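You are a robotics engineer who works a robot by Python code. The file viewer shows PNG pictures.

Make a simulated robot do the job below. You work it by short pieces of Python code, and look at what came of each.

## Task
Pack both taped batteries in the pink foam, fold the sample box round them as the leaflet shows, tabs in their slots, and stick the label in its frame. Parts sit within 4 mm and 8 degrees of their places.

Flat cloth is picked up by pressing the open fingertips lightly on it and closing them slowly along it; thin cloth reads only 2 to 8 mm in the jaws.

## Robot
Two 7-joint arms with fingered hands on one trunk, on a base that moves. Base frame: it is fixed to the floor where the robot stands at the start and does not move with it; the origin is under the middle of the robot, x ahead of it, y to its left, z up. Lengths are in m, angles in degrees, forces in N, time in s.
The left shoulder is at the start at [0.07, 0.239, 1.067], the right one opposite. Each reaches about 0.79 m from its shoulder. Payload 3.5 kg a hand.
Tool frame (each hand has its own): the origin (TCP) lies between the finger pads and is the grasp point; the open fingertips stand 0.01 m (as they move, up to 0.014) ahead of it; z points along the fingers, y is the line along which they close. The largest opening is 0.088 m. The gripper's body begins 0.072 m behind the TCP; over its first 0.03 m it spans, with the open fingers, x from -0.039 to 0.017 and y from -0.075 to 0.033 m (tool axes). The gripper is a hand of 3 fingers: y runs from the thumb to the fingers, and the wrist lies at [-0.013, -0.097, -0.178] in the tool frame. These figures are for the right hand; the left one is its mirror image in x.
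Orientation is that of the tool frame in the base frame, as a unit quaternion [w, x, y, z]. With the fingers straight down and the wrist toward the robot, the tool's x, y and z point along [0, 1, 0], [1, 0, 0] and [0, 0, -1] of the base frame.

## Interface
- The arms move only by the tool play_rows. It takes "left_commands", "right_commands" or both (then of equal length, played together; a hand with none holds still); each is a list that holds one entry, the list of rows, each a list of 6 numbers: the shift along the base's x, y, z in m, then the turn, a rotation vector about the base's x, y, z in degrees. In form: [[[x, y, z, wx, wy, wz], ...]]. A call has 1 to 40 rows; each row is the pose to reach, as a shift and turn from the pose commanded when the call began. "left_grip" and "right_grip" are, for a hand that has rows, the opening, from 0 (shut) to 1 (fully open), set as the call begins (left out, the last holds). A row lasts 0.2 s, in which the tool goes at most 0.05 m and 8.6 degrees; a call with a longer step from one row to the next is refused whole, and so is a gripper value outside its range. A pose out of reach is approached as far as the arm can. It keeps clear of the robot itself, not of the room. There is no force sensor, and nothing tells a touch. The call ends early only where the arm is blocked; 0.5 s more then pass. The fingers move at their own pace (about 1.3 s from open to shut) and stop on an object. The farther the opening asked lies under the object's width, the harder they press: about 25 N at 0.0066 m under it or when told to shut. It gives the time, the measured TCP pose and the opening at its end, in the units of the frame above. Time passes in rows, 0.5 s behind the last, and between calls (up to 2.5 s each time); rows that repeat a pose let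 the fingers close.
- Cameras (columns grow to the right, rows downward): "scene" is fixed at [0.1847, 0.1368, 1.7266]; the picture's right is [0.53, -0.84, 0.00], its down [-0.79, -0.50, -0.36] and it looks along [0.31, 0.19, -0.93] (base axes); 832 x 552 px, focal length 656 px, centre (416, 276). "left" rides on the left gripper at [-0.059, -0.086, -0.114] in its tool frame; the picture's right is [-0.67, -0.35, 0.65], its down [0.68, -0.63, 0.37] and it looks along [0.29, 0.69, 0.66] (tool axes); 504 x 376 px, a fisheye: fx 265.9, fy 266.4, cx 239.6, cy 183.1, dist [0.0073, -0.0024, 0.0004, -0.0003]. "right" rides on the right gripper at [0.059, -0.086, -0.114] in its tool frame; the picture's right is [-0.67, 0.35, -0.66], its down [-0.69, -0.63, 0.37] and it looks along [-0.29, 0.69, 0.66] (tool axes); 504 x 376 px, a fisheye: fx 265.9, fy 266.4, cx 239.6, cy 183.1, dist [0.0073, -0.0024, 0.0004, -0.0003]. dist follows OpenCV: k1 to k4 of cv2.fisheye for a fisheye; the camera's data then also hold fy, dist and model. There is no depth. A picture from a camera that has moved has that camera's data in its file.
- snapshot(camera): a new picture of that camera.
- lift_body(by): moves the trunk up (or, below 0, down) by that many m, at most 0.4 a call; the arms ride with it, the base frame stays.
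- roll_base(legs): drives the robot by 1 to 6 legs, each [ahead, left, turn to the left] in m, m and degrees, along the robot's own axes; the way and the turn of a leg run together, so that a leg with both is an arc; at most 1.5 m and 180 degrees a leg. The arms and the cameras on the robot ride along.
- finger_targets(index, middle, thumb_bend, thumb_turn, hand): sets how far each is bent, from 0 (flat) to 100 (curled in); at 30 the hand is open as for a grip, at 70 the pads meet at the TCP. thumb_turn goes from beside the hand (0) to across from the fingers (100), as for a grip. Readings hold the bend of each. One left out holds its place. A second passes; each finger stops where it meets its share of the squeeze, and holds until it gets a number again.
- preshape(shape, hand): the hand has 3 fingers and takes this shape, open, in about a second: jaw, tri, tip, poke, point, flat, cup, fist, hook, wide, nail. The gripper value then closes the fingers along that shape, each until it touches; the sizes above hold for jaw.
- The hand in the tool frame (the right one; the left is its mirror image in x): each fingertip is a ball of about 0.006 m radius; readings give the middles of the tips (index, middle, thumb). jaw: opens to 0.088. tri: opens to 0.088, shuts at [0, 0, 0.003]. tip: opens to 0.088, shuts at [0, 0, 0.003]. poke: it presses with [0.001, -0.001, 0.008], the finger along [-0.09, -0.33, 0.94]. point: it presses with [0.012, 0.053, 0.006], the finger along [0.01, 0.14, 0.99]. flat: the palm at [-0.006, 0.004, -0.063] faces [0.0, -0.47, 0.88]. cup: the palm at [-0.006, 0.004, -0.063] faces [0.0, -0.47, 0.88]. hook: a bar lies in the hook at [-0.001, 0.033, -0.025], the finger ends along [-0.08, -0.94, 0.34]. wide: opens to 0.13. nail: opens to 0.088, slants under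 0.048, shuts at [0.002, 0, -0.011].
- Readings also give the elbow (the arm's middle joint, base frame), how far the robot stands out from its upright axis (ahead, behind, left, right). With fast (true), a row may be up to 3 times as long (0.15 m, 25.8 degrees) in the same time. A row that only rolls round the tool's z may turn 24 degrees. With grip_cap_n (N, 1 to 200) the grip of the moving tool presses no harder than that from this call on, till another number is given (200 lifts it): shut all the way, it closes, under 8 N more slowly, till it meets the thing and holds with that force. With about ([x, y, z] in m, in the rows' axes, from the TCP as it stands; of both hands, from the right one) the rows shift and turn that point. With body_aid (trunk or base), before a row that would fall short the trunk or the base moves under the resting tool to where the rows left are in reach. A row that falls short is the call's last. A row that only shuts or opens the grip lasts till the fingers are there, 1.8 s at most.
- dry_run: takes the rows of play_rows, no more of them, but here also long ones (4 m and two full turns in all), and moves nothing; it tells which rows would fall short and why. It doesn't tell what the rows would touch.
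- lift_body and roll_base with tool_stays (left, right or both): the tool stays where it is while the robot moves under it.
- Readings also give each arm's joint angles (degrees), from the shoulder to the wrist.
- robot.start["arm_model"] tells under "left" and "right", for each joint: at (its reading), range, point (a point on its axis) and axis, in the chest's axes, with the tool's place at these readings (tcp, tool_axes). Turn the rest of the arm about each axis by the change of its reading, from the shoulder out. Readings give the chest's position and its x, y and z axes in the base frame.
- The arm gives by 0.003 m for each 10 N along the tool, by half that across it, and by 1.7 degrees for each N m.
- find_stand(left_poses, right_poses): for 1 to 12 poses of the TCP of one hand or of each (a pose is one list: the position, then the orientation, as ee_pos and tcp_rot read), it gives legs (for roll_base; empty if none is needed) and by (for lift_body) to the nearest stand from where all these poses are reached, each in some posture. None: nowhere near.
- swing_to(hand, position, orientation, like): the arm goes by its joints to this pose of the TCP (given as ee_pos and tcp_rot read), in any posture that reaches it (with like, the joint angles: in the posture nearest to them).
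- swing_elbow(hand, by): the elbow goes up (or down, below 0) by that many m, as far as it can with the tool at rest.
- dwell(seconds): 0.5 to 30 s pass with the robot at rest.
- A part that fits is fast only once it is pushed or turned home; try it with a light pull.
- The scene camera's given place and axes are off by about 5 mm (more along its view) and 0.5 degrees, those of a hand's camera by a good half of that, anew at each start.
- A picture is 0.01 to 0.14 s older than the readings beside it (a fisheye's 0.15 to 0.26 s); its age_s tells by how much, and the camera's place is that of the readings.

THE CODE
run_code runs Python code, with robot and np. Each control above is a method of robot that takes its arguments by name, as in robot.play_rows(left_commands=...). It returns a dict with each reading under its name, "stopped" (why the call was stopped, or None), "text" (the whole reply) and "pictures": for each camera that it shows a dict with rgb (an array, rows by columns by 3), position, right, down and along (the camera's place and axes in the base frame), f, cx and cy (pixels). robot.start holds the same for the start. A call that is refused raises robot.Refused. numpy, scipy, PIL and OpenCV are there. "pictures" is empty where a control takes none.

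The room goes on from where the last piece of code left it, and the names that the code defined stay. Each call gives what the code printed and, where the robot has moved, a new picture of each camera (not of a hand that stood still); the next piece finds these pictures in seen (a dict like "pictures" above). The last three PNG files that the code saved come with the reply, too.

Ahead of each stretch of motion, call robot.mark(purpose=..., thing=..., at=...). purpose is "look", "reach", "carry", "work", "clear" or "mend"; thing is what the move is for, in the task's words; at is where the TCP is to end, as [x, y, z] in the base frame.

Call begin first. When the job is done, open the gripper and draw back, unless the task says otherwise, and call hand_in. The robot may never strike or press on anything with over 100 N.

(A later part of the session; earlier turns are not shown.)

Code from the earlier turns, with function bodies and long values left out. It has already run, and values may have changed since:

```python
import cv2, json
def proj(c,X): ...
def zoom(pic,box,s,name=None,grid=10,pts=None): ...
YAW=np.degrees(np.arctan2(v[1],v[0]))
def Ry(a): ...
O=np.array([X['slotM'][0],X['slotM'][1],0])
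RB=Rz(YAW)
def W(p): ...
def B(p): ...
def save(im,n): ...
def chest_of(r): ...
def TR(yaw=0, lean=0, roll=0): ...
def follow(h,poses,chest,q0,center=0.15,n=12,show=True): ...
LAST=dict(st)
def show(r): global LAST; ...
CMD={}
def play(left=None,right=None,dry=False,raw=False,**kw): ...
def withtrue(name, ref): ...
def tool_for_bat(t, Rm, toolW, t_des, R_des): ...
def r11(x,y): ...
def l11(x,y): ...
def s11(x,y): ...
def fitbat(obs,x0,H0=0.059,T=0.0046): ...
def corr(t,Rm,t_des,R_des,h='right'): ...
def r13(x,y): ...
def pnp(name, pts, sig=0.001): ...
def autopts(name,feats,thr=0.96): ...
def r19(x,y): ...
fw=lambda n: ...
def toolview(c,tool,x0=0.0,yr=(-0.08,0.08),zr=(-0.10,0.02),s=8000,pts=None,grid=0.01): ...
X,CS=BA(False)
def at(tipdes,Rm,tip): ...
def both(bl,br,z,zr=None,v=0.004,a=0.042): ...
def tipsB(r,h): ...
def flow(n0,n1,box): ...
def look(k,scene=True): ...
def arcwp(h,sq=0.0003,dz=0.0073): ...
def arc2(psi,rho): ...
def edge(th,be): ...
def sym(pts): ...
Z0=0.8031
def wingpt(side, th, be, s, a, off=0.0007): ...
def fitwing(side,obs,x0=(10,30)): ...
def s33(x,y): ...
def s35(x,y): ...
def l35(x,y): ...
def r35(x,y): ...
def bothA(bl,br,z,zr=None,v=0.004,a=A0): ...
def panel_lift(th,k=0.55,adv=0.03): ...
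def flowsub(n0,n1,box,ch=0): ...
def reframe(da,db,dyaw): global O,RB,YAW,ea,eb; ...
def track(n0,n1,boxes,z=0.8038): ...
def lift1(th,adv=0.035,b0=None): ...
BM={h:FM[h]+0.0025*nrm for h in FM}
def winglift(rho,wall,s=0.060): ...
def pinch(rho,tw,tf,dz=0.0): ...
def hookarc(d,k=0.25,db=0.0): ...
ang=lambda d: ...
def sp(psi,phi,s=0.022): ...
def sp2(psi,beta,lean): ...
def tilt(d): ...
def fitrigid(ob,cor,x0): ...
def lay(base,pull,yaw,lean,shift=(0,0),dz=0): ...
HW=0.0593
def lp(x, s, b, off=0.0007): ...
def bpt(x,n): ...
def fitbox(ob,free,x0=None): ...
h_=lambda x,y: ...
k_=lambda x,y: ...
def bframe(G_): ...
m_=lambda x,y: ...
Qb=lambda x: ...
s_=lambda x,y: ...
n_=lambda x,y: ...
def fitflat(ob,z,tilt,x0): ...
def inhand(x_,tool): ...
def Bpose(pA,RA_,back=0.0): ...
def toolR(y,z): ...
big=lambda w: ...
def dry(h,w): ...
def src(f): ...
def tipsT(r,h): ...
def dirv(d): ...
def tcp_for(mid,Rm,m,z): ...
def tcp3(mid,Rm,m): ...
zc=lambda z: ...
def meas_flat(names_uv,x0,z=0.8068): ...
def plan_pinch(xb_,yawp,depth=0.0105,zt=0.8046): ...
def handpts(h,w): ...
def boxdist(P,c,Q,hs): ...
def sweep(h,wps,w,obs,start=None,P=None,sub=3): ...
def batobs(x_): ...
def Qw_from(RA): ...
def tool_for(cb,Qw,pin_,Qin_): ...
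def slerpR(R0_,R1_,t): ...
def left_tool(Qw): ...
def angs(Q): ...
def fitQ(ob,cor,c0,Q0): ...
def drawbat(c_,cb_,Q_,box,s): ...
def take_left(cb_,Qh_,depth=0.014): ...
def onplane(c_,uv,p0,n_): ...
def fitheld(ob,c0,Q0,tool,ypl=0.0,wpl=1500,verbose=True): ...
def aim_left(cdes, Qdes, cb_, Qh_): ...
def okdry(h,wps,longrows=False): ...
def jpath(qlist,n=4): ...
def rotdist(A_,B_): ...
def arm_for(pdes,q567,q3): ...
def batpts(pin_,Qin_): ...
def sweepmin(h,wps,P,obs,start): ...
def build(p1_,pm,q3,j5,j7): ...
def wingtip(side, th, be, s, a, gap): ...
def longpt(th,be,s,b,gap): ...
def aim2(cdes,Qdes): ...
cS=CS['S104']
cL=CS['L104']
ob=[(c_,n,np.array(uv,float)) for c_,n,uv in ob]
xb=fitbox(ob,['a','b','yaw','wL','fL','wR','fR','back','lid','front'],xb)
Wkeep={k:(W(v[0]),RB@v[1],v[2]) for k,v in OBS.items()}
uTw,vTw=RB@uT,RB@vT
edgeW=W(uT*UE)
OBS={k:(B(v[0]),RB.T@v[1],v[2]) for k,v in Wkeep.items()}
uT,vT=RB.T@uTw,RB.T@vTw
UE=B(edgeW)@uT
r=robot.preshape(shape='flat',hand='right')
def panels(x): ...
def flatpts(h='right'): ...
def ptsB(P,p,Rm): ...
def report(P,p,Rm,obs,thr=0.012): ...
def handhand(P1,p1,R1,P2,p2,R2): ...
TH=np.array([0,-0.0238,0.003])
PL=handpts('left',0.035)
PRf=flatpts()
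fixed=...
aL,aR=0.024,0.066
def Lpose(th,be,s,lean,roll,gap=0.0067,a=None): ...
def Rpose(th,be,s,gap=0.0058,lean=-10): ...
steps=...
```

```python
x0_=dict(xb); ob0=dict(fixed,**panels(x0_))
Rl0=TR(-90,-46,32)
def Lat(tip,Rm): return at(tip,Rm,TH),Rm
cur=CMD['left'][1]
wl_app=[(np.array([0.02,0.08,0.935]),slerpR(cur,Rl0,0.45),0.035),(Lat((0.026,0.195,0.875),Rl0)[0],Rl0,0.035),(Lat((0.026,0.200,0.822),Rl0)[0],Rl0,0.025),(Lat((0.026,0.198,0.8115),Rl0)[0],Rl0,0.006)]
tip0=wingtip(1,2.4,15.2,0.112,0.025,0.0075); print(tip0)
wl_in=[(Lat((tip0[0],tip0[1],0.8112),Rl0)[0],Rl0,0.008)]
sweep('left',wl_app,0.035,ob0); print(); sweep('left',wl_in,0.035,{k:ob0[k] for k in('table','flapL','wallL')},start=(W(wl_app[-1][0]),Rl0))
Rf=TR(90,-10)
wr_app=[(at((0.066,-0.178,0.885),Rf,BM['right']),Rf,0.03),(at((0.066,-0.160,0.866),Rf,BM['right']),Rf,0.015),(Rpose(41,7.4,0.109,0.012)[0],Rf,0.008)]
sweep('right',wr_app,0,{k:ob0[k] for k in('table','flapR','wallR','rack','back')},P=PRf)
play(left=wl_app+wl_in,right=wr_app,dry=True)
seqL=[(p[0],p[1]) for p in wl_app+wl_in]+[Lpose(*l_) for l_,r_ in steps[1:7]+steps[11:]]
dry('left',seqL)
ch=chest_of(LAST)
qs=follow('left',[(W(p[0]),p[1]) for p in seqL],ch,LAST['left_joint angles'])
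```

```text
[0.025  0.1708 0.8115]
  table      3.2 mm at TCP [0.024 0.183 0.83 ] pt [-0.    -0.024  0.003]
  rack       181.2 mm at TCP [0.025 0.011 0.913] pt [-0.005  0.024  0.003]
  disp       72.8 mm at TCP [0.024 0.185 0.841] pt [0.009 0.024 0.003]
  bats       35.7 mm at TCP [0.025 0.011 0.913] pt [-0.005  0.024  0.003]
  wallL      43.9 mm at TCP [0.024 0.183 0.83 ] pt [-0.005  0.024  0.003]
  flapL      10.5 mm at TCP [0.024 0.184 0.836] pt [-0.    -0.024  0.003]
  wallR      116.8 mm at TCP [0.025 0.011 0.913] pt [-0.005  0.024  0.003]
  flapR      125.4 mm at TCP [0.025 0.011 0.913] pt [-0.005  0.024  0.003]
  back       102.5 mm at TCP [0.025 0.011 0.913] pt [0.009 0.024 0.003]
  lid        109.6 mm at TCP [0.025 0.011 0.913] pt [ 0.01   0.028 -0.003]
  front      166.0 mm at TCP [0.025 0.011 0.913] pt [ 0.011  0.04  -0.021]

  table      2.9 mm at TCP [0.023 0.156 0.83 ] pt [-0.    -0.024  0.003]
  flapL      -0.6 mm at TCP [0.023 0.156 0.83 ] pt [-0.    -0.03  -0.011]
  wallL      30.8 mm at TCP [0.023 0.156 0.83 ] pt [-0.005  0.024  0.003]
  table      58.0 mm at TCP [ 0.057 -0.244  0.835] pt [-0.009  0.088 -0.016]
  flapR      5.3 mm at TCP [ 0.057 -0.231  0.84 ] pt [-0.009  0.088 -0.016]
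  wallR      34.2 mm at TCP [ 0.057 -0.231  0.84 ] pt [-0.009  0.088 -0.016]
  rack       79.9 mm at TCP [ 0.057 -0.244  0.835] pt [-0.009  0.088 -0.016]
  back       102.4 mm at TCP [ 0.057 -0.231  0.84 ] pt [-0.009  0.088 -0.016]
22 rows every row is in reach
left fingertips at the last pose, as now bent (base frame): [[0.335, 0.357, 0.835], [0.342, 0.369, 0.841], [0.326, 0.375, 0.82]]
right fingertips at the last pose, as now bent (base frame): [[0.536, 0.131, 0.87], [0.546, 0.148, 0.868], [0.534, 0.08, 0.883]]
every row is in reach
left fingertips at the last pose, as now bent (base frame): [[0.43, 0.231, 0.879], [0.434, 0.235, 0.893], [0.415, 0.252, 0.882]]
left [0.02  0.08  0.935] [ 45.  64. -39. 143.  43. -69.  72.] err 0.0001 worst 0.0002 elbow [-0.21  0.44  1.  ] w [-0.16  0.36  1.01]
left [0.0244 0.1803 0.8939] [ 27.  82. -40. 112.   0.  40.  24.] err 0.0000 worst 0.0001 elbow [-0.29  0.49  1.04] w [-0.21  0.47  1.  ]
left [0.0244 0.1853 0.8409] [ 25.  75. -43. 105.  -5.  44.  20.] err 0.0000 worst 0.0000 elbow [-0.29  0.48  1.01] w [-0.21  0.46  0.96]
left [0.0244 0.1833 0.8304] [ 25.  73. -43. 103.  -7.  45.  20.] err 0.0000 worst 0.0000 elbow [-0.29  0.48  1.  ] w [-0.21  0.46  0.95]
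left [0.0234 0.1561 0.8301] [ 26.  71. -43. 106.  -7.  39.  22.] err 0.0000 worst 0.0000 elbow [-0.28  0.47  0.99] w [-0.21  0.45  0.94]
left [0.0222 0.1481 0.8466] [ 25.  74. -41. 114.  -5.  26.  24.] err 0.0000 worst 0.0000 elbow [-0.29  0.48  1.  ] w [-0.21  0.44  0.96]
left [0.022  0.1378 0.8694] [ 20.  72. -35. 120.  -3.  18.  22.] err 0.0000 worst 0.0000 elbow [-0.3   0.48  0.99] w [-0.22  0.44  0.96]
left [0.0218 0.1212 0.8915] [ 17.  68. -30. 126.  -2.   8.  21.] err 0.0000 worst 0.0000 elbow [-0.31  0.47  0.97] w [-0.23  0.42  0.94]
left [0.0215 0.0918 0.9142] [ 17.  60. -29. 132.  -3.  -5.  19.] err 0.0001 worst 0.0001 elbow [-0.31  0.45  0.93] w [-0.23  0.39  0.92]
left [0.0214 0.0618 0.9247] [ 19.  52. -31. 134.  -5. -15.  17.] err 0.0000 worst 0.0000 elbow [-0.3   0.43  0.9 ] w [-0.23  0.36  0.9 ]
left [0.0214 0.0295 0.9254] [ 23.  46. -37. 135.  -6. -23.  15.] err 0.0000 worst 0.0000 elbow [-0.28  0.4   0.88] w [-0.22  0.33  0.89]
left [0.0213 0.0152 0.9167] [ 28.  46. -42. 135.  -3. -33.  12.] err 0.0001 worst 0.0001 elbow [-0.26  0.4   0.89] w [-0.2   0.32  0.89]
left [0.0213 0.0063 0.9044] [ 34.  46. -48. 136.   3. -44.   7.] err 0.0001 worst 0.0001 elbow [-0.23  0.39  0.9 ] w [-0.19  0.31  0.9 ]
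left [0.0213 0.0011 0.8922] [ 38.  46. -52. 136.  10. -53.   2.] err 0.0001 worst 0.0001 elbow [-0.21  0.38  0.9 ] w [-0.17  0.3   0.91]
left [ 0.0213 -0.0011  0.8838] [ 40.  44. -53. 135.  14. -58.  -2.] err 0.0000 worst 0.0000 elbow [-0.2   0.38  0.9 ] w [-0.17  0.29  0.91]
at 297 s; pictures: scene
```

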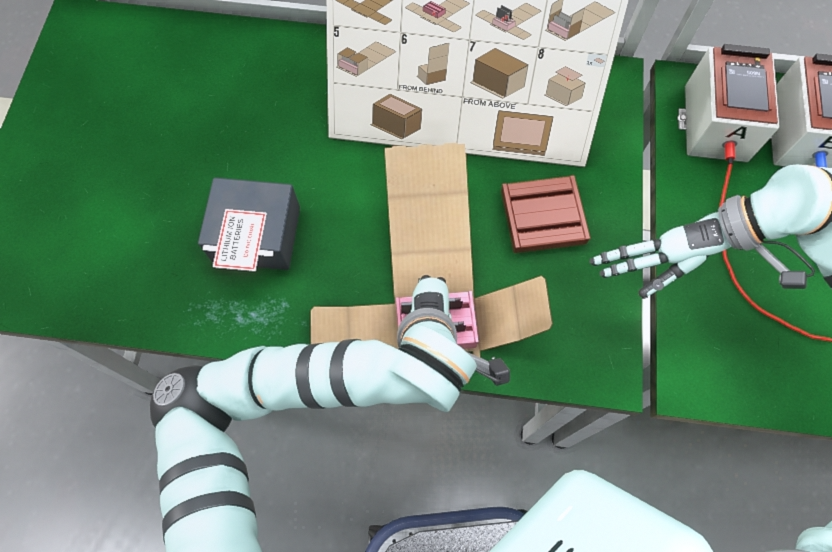

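```python
robot.mark(purpose='reach',thing='both side walls of the box',at=W(wl_app[-1][0]).tolist())
r=play(left=wl_app,right=wr_app,left_grip=0.40)
print(np.round(tipsB(r,'left'),4),np.round(tipsT(r,'left'),4)); print(np.round(tipsB(r,'right'),4),np.round(tipsT(r,'right'),4))
look(106)
save(zoom(CS['L106'],(150,80,450,376),3.5),'a.png')
save(zoom(CS['S106'],(240,230,640,420),3.2),'b.png')
save(zoom(CS['R106'],(130,40,400,250),4),'c.png')
```

```text
t 301.8 stopped None
left [0.0237 0.1838 0.83  ] y [-0.001 -0.693  0.721] z [ 0.529 -0.612 -0.588] w 0.0343 q [27.8, 75.5, -47.5, 104.5, -1.0, 44.1, 15.0]
right [ 0.0576 -0.2308  0.8388] y [0.004 0.984 0.181] z [-0.007  0.181 -0.984] w 0.0 q [44.7, 62.2, -32.3, 97.8, -93.7, 80.0, 96.8]
   left meas-cmd mm [-0.7  0.5 -0.4] deg [-0.13  0.03 -0.09]
   right meas-cmd mm [ 0.3 -0.3 -0.8] deg [ 0.41  0.46 -0.17]
[[0.021  0.1643 0.8433]
 [0.0331 0.1699 0.8485]
 [0.0247 0.1996 0.8117]] [[-0.0049  0.0231  0.0027]
 [ 0.0095  0.023   0.0026]
 [ 0.0001 -0.0242  0.0016]]
[[ 0.0477 -0.1564  0.873 ]
 [ 0.0667 -0.1467  0.8717]
 [ 0.024  -0.1916  0.8872]] [[ 0.0104  0.0793 -0.0201]
 [-0.0086  0.0887 -0.0172]
 [ 0.0341  0.0472 -0.0403]]
L106 tool [0.0247 0.1834 0.8307] dev mm [[1.2, -0.3, 0.9], [-1.0, 0.4, -0.7], [-0.3, -0.1, -0.3]] [[-0.03, -0.18, 0.01], [-0.05, 0.1, -0.05], [0.08, 0.08, 0.04]]
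R106 tool [ 0.0572 -0.2304  0.8392] dev mm [[-0.5, 0.6, 0.1], [0.4, -0.4, -0.4], [0.1, -0.1, 0.3]] [[0.18, 0.15, 0.0], [0.12, 0.16, -0.09], [-0.29, -0.31, 0.09]]
at 302 s; pictures: scene, right, left, a.png, b.png, c.png
```

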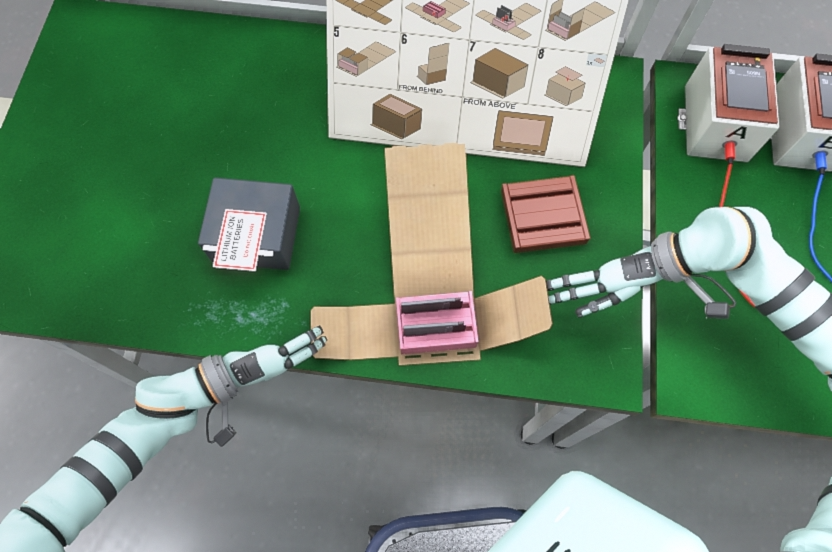

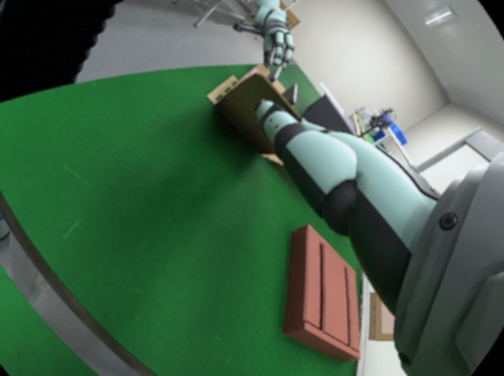

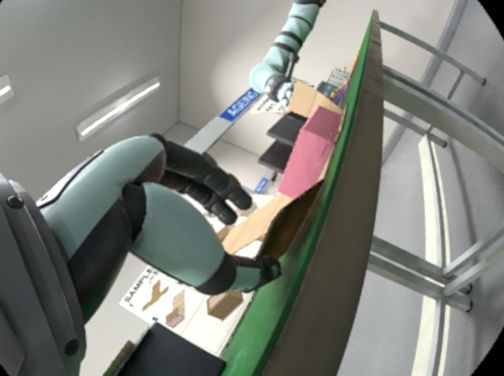

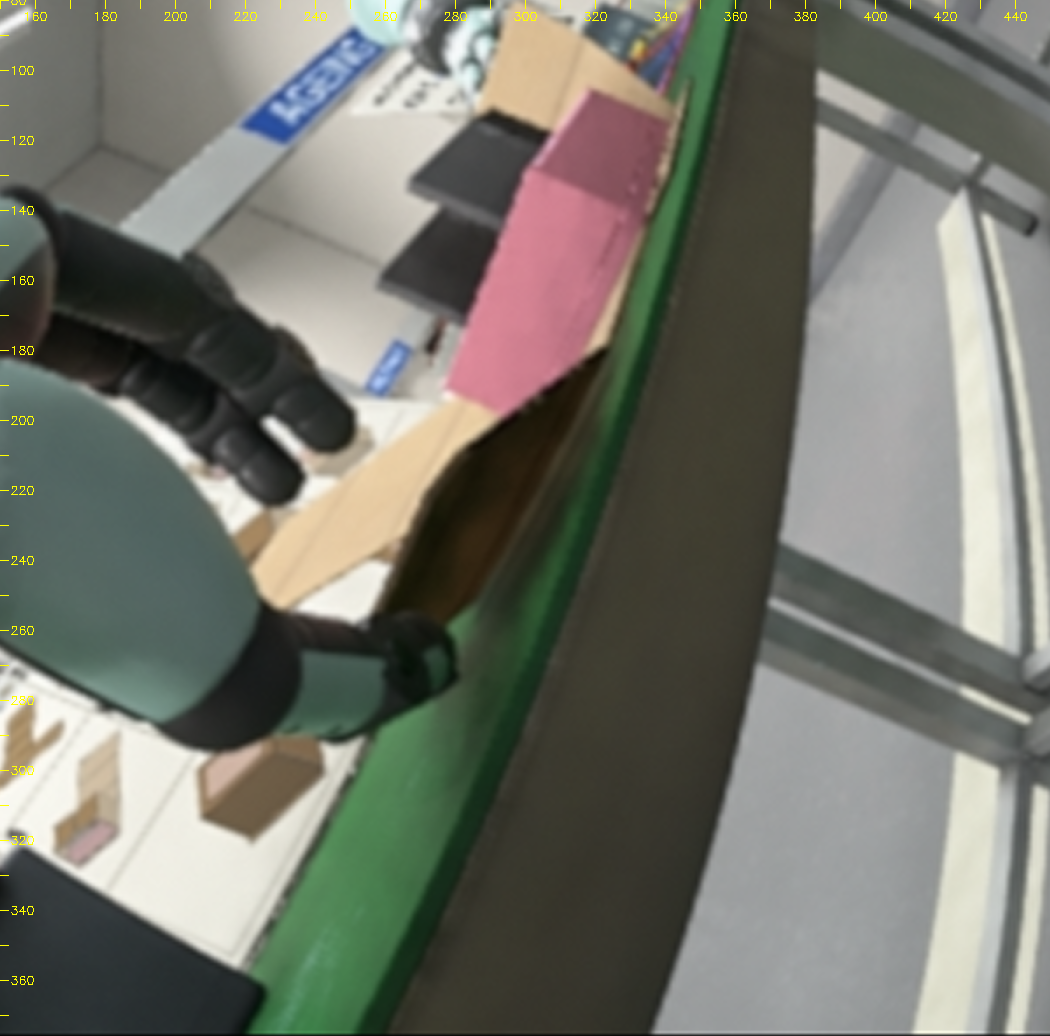

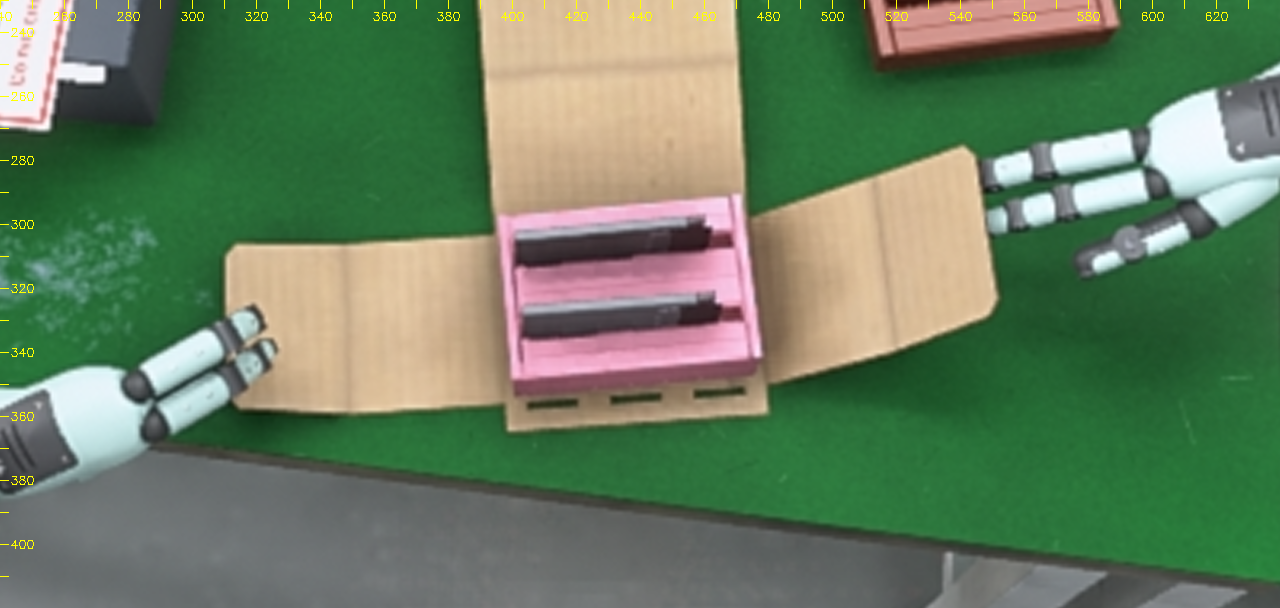

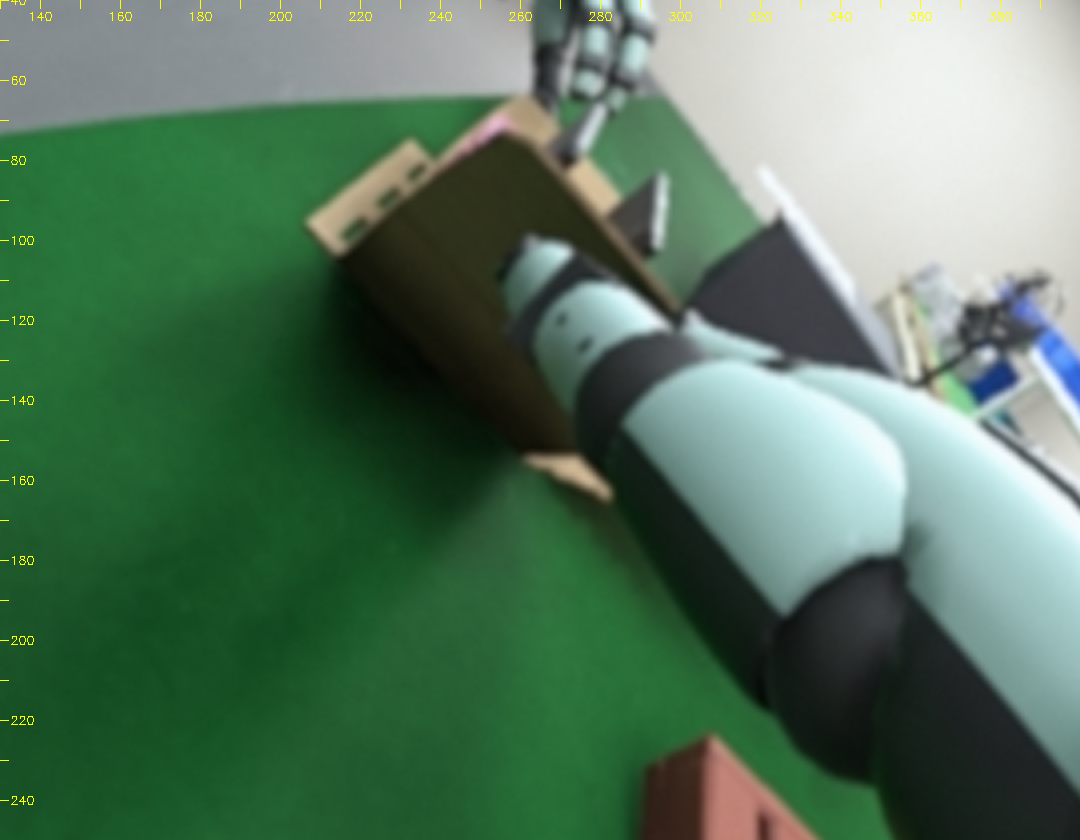

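```python
def drawbox(c_,x,box,s,bats=False):
    im=zoom(c_,box,s)
    def ln(p,q,col):
        Pn=np.array([p+(q-p)*t for t in np.linspace(0,1,8)]);uv=(proj(c_,W(Pn))-np.array(box[:2]))*s
        cv2.polylines(im,[np.round(uv).astype(np.int32)],False,col,1)
    for n,(c0,Q_,hs) in panels(x).items():
        k=[c0+Q_@(hs*[i,j,0]) for i,j in((-1,-1),(-1,1),(1,1),(1,-1))]
        for i in range(4): ln(k[i],k[(i+1)%4],(255,0,0) if n[-1] in'LR' else (0,0,255))
    k=[np.array([a_,b_,0.8038]) for a_,b_ in((-0.0115,HW),(-0.0115,-HW),(0.083,-HW),(0.083,HW))]
    for i in range(4): ln(k[i],k[(i+1)%4],(255,255,0))
    if bats:
        for a_ in(0.0257,0.0593):
            ln(np.array([a_-0.0024,0.049,0.870]),np.array([a_-0.0024,-0.034,0.870]),(0,255,255)); ln(np.array([a_-0.0024,0.049,0.870]),np.array([a_-0.0024,0.049,0.84]),(0,255,255))
    return im
save(drawbox(CS['L106'],xb,(220,70,370,290),4.6,True),'a.png')
save(drawbox(CS['S106'],xb,(290,260,570,380),4.5,True),'b.png')
```

```text
at 302 s; pictures: a.png, b.png
```

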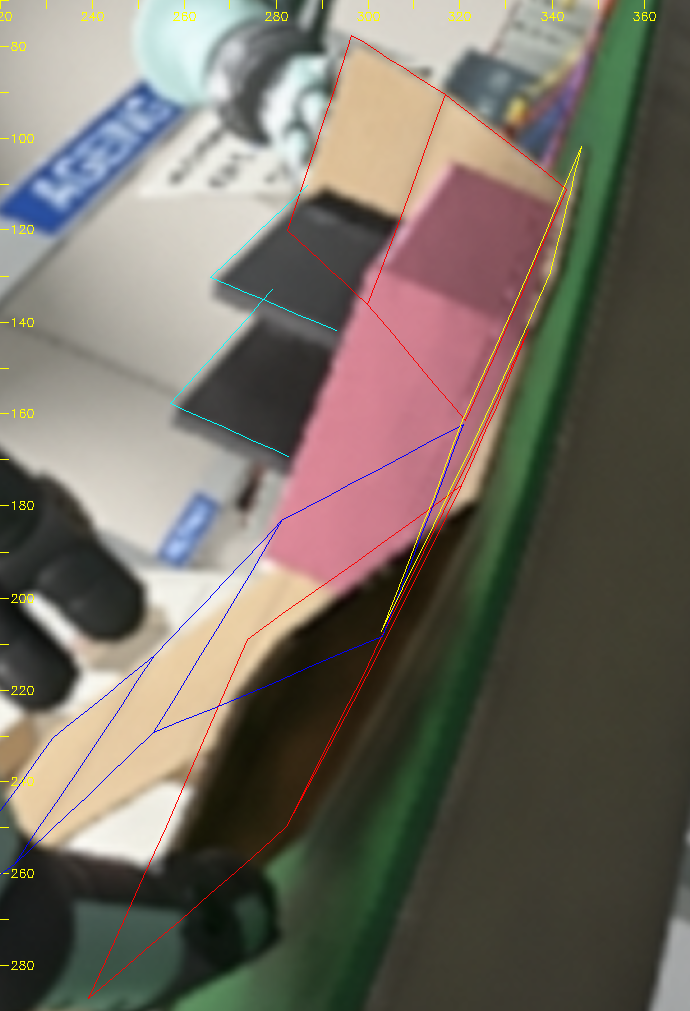

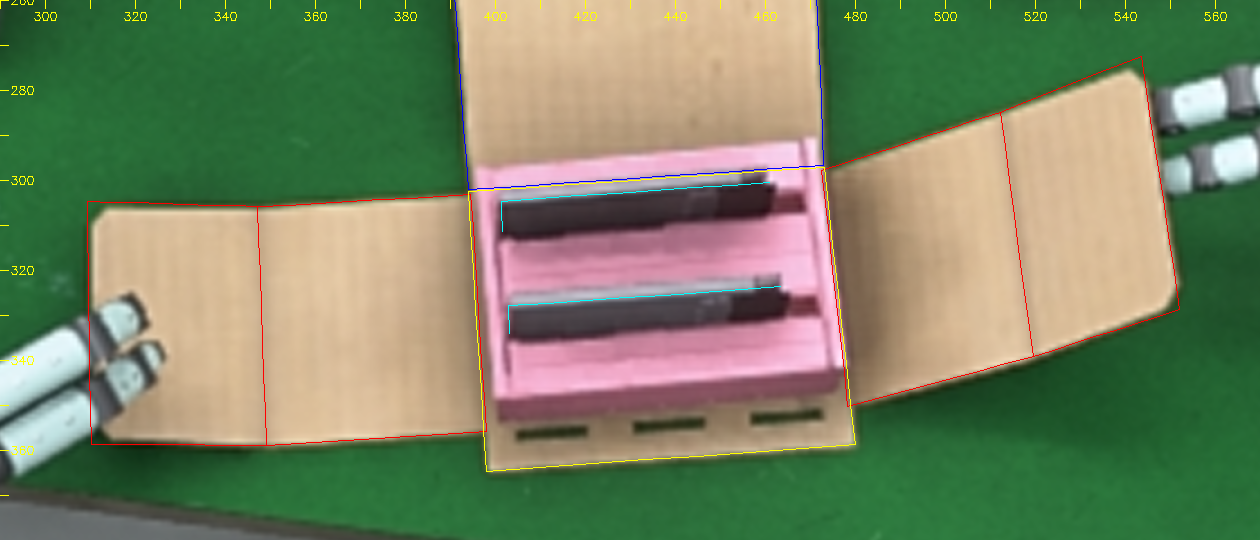

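```python
def both_path(pairs,nper=None):
    # pairs: list of ((pl,Rl),(pr,Rr),n) -> raw world pose lists of equal length
    Ls,Rs=[],[];pl0,pr0=CMD['left'],CMD['right']
    for (pl,Rl),(pr,Rr),n in pairs:
        for t in np.arange(1,n+1)/n:
            Ls.append((pl0[0]+(W(pl)-pl0[0])*t,slerpR(pl0[1],Rl,t))); Rs.append((pr0[0]+(W(pr)-pr0[0])*t,slerpR(pr0[1],Rr,t)))
        pl0,pr0=(W(pl),Rl),(W(pr),Rr)
    return Ls,Rs
BM['right']=np.array([-0.0087,0.0885,-0.0162])
Rstay=(B(CMD['right'][0]),CMD['right'][1])
pairs=[(Lat((0.026,0.190,0.8103),Rl0),Rstay,1),(Lat((0.026,0.172,0.8103),Rl0),Rpose(41,7.4,0.109,0.007),2),
(Lpose(7,26,0.111,-45,36),Rpose(48,18,0.109),2),(Lpose(20,30,0.110,-43,42),Rpose(62,22,0.109),2),(Lpose(35,30,0.109,-41,48),Rpose(76,22,0.109),2)]
Ls,Rs=both_path(pairs)
robot.mark(purpose='work',thing='fold both side walls up',at=W(Lpose(89,30,0.108,-38,62)[0]).tolist())
r=play(left=Ls,right=Rs,raw=True)
look(107)
x1=dict(xb); x1.update(wL=35,fL=30,wR=76,fR=22)
save(drawbox(CS['L107'],x1,(180,60,420,300),4),'a.png')
save(drawbox(CS['S107'],x1,(290,240,570,380),4.5),'b.png')
```

```text
t 304.7 stopped None
left [0.0213 0.1228 0.8923] y [ 0.003 -0.756  0.655] z [ 0.74  -0.439 -0.51 ] w 0.0344 q [17.7, 68.7, -30.6, 126.7, 9.7, 7.8, 10.2]
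right [ 0.0583 -0.1612  0.8778] y [0.004 0.984 0.181] z [-0.007  0.181 -0.984] w 0.0 q [53.2, 57.0, -35.2, 102.6, -99.2, 79.0, 111.5]
   left meas-cmd mm [-0.5  0.9 -0.4] deg [ 0.1   0.35 -0.06]
   right meas-cmd mm [ 1.  -0.9 -1.3] deg [ 0.41  0.46 -0.17]
L107 tool [0.0219 0.1225 0.8933] dev mm [[0.6, 0.1, 1.6], [-0.5, 0.4, -1.0], [-0.1, -0.5, -0.6]] [[0.01, 0.01, 0.08], [0.04, 0.17, -0.07], [-0.06, -0.18, -0.01]]
R107 tool [ 0.0578 -0.1605  0.8786] dev mm [[-0.1, 0.4, 0.4], [0.6, -0.7, -0.8], [-0.5, 0.3, 0.5]] [[0.12, 0.07, 0.04], [0.14, 0.2, -0.11], [-0.27, -0.27, 0.07]]
at 305 s; pictures: scene, right, left, a.png, b.png
```

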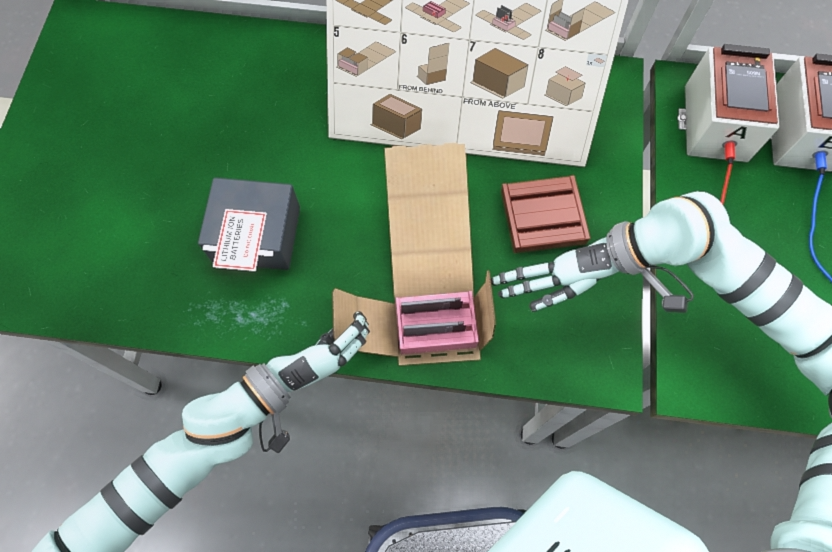

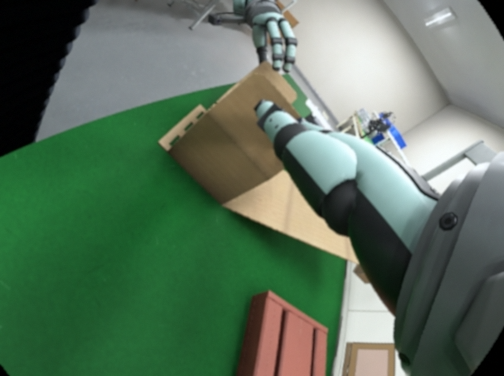

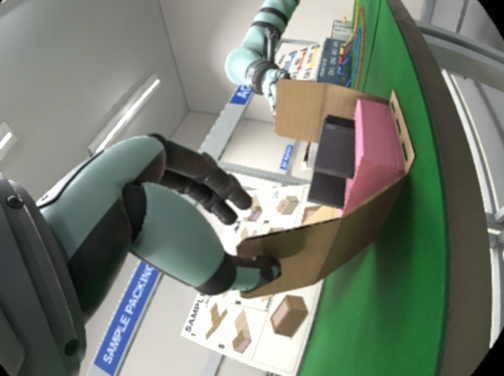

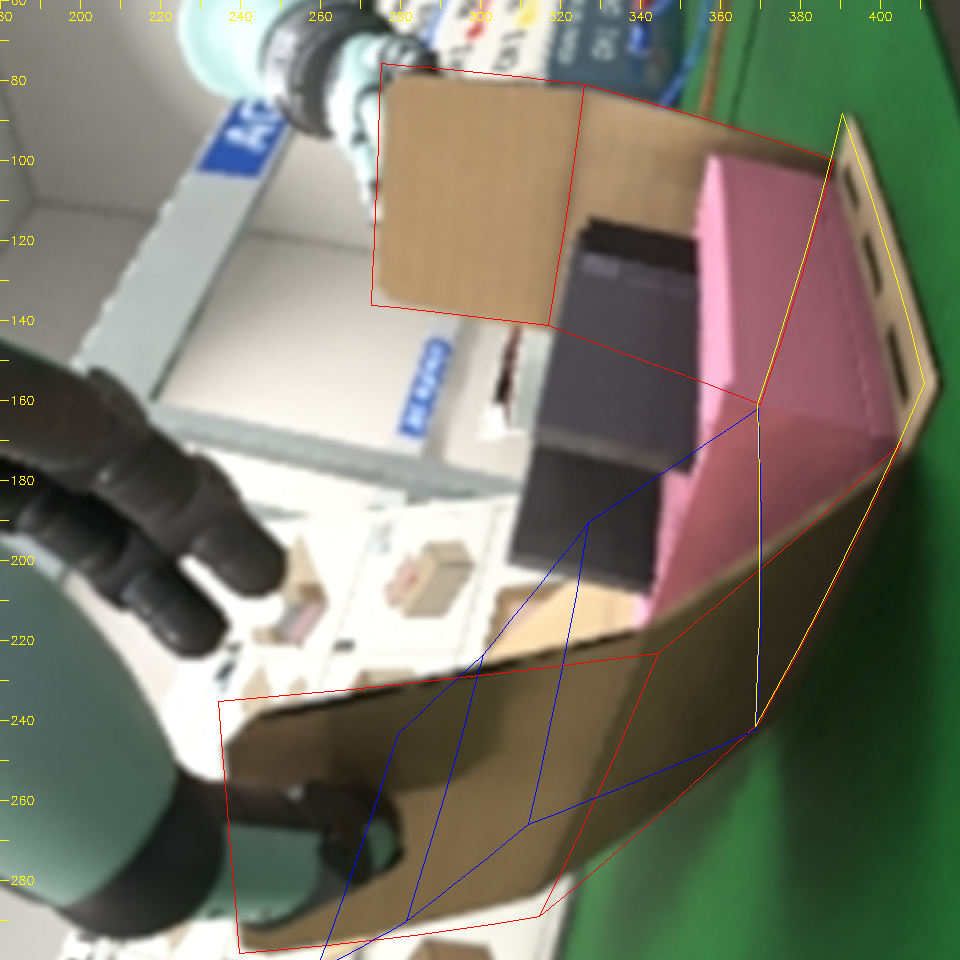

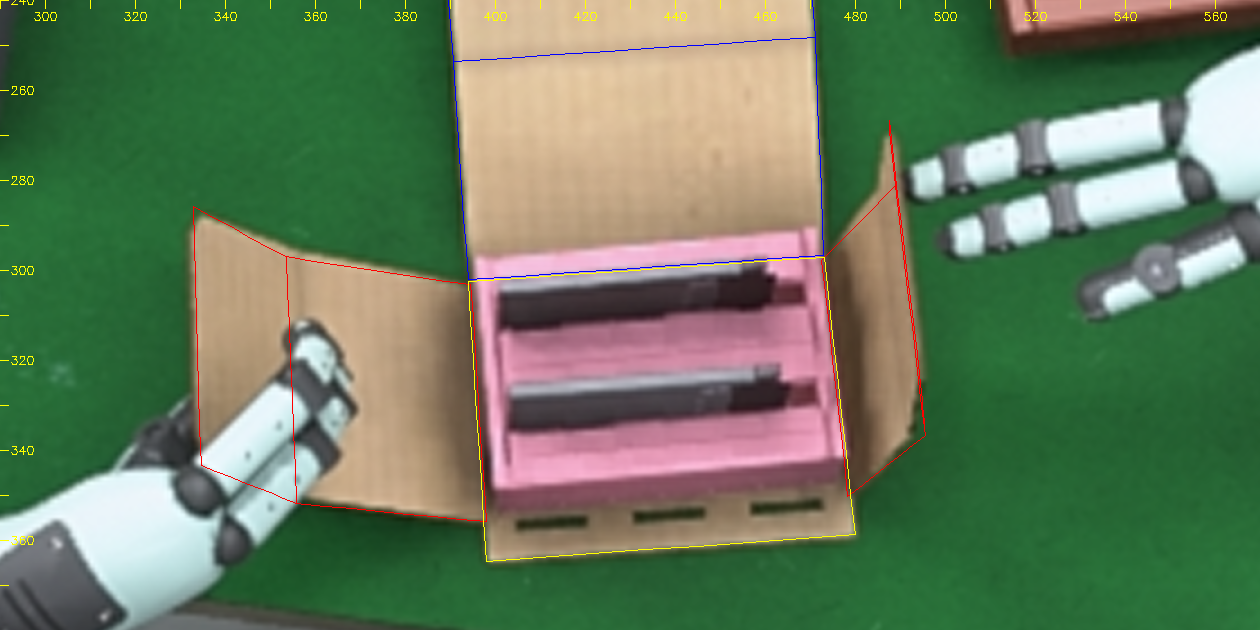

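```python
pairs=[(Lpose(56,24,0.109,-40,55),Rpose(86,18,0.109),2),(Lpose(74,24,0.1085,-40,60),Rpose(89,18,0.109),2),(Lpose(87,24,0.108,-38,62),Rpose(89.5,19,0.109),2),(Lpose(89.5,24,0.108,-38,62),Rpose(89.5,20,0.109),1)]
Ls,Rs=both_path(pairs)
r=play(left=Ls,right=Rs,raw=True)
look(108)
x1=dict(xb); x1.update(wL=89.5,fL=24,wR=89.5,fR=20)
save(drawbox(CS['L108'],x1,(200,60,460,320),3.8),'a.png')
save(drawbox(CS['S108'],x1,(350,240,530,380),6.5),'b.png')
```

```text
t 306.4 stopped None
left [0.0206 0.0321 0.9273] y [-0.004 -0.787  0.617] z [ 0.882 -0.293 -0.369] w 0.0343 q [20.7, 44.1, -33.8, 135.2, 3.3, -22.9, 4.5]
right [ 0.0581 -0.1378  0.8791] y [0.004 0.984 0.181] z [-0.007  0.181 -0.984] w 0.0 q [55.4, 54.1, -37.0, 102.6, -101.5, 78.1, 115.0]
   left meas-cmd mm [-0.8 -0.3  0.9] deg [-0.11 -0.05 -0.22]
   right meas-cmd mm [ 0.8 -1.8 -1.4] deg [ 0.41  0.46 -0.17]
L108 tool [0.0215 0.0331 0.9275] dev mm [[1.0, 1.6, 1.3], [-0.9, -0.9, -0.2], [-0.1, -0.6, -1.1]] [[-0.0, -0.15, 0.02], [-0.05, 0.05, -0.12], [0.06, 0.1, 0.1]]
R108 tool [ 0.058  -0.1369  0.8798] dev mm [[0.5, 0.1, -0.0], [0.2, -0.9, -0.7], [-0.7, 0.8, 0.7]] [[0.19, 0.06, 0.05], [0.11, 0.2, -0.11], [-0.3, -0.26, 0.06]]
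at 306 s; pictures: scene, right, left, a.png, b.png
```

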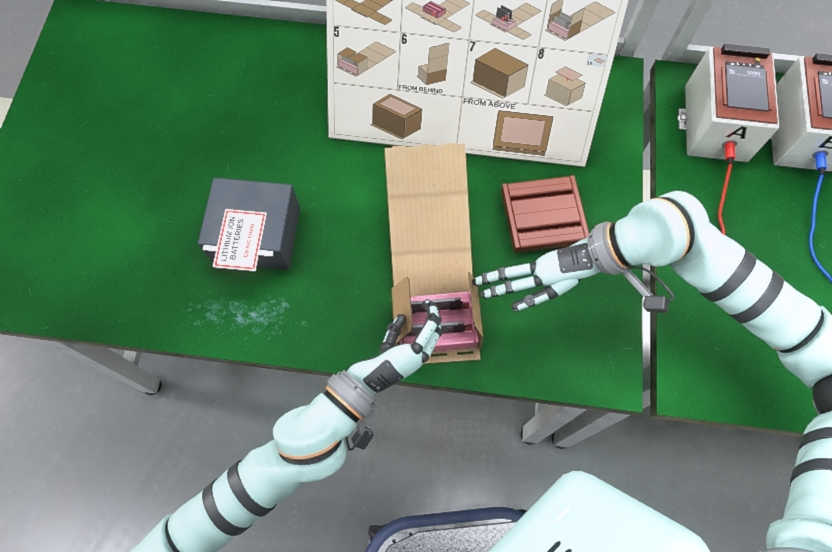

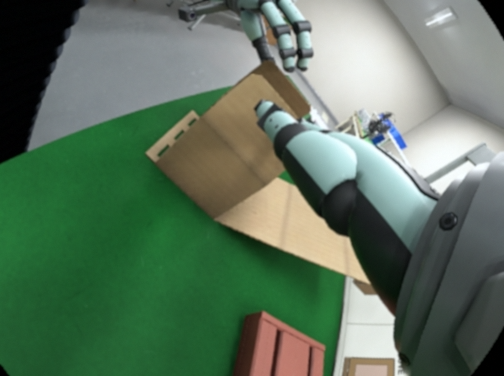

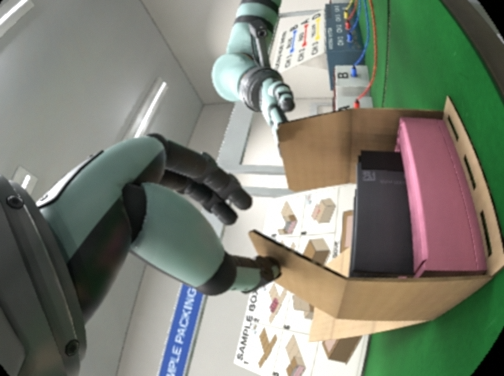

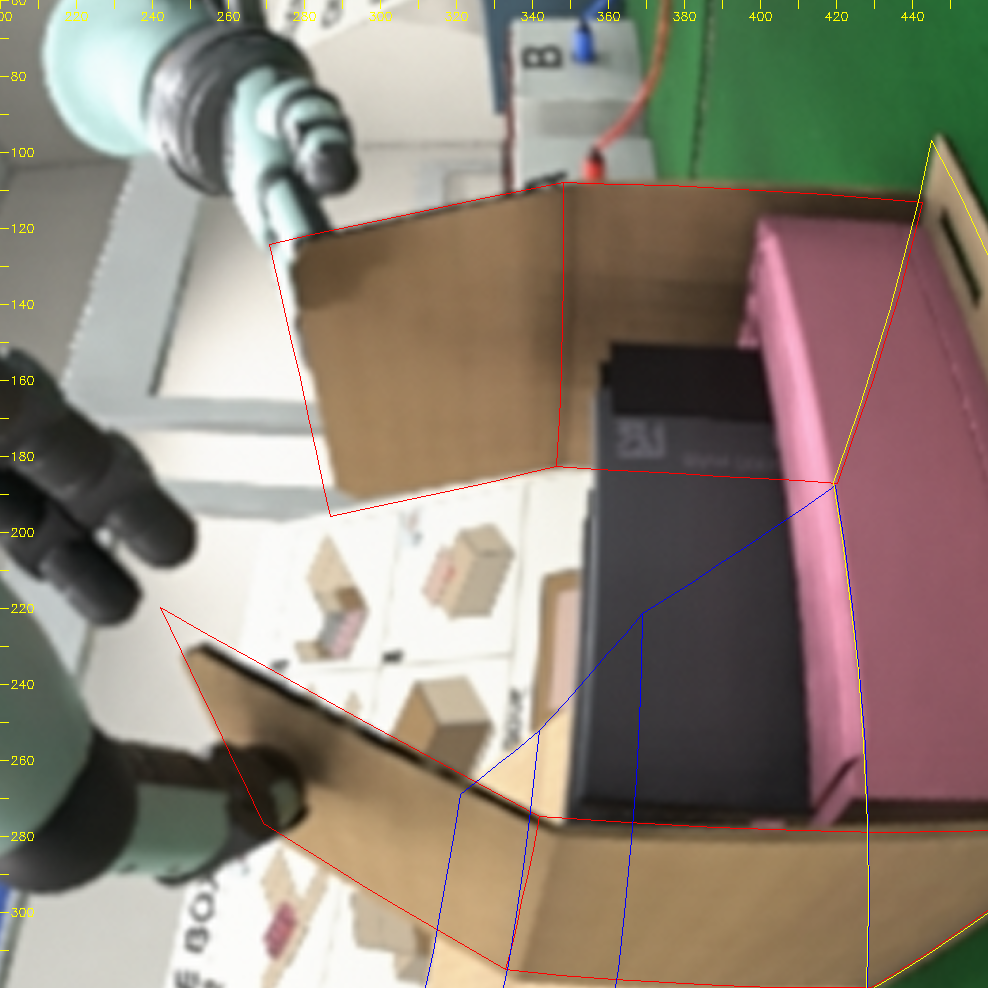

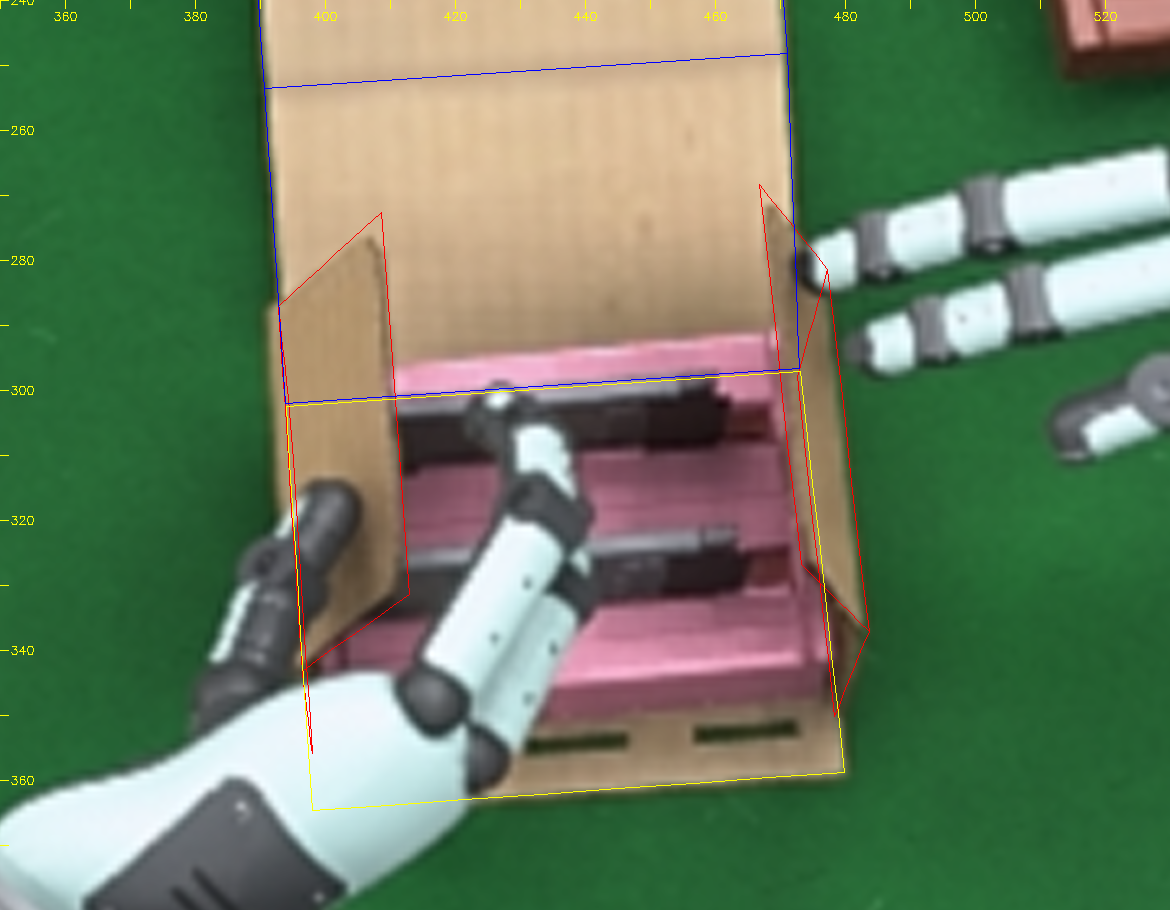

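```python
robot.mark(purpose='work',thing='fold the right flap in',at=W(Rpose(90,90,0.107)[0]).tolist())
pairs=[(Lpose(90,30,0.108,-38,62),Rpose(90,33,0.109),1),(Lpose(90,34,0.108,-38,62),Rpose(90,46,0.109),1),(Lpose(90,36,0.108,-38,62),Rpose(90,58,0.1085),1),(Lpose(90,36,0.108,-38,62),Rpose(90,68,0.108),1),(Lpose(90,36,0.108,-38,62),Rpose(90,72,0.108),1)]
Ls,Rs=both_path(pairs)
r=play(left=Ls,right=Rs,raw=True)
look(109)
x1.update(wL=90,fL=36,wR=90,fR=72)
save(drawbox(CS['L109'],x1,(230,60,504,330),3.7),'a.png')
save(drawbox(CS['S109'],x1,(350,240,530,380),6.5),'b.png')
```

```text
t 307.9 stopped None
left [0.0214 0.0244 0.9248] y [-0.004 -0.787  0.617] z [ 0.882 -0.293 -0.369] w 0.0343 q [21.4, 42.4, -35.0, 134.5, 2.8, -23.9, 4.1]
right [ 0.0566 -0.1104  0.8592] y [0.005 0.983 0.183] z [-0.009  0.183 -0.983] w 0.0 q [55.6, 49.9, -39.7, 101.3, -104.7, 75.3, 117.3]
   left meas-cmd mm [0.  0.4 1.2] deg [-0.11 -0.05 -0.22]
   right meas-cmd mm [-0.7 -1.4 -0.2] deg [ 0.55  0.53 -0.17]
L109 tool [0.0216 0.0239 0.9246] dev mm [[0.4, -0.5, 0.8], [-0.2, 0.5, 0.2], [-0.2, 0.0, -1.0]] [[0.04, -0.07, -0.12], [-0.07, 0.01, -0.05], [0.03, 0.06, 0.17]]
R109 tool [ 0.0571 -0.1098  0.8597] dev mm [[0.4, -0.1, 0.7], [-0.5, -0.6, -0.5], [0.2, 0.8, -0.3]] [[0.31, 0.04, 0.01], [0.12, 0.25, -0.09], [-0.43, -0.29, 0.08]]
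at 308 s; pictures: scene, right, left, a.png, b.png
```

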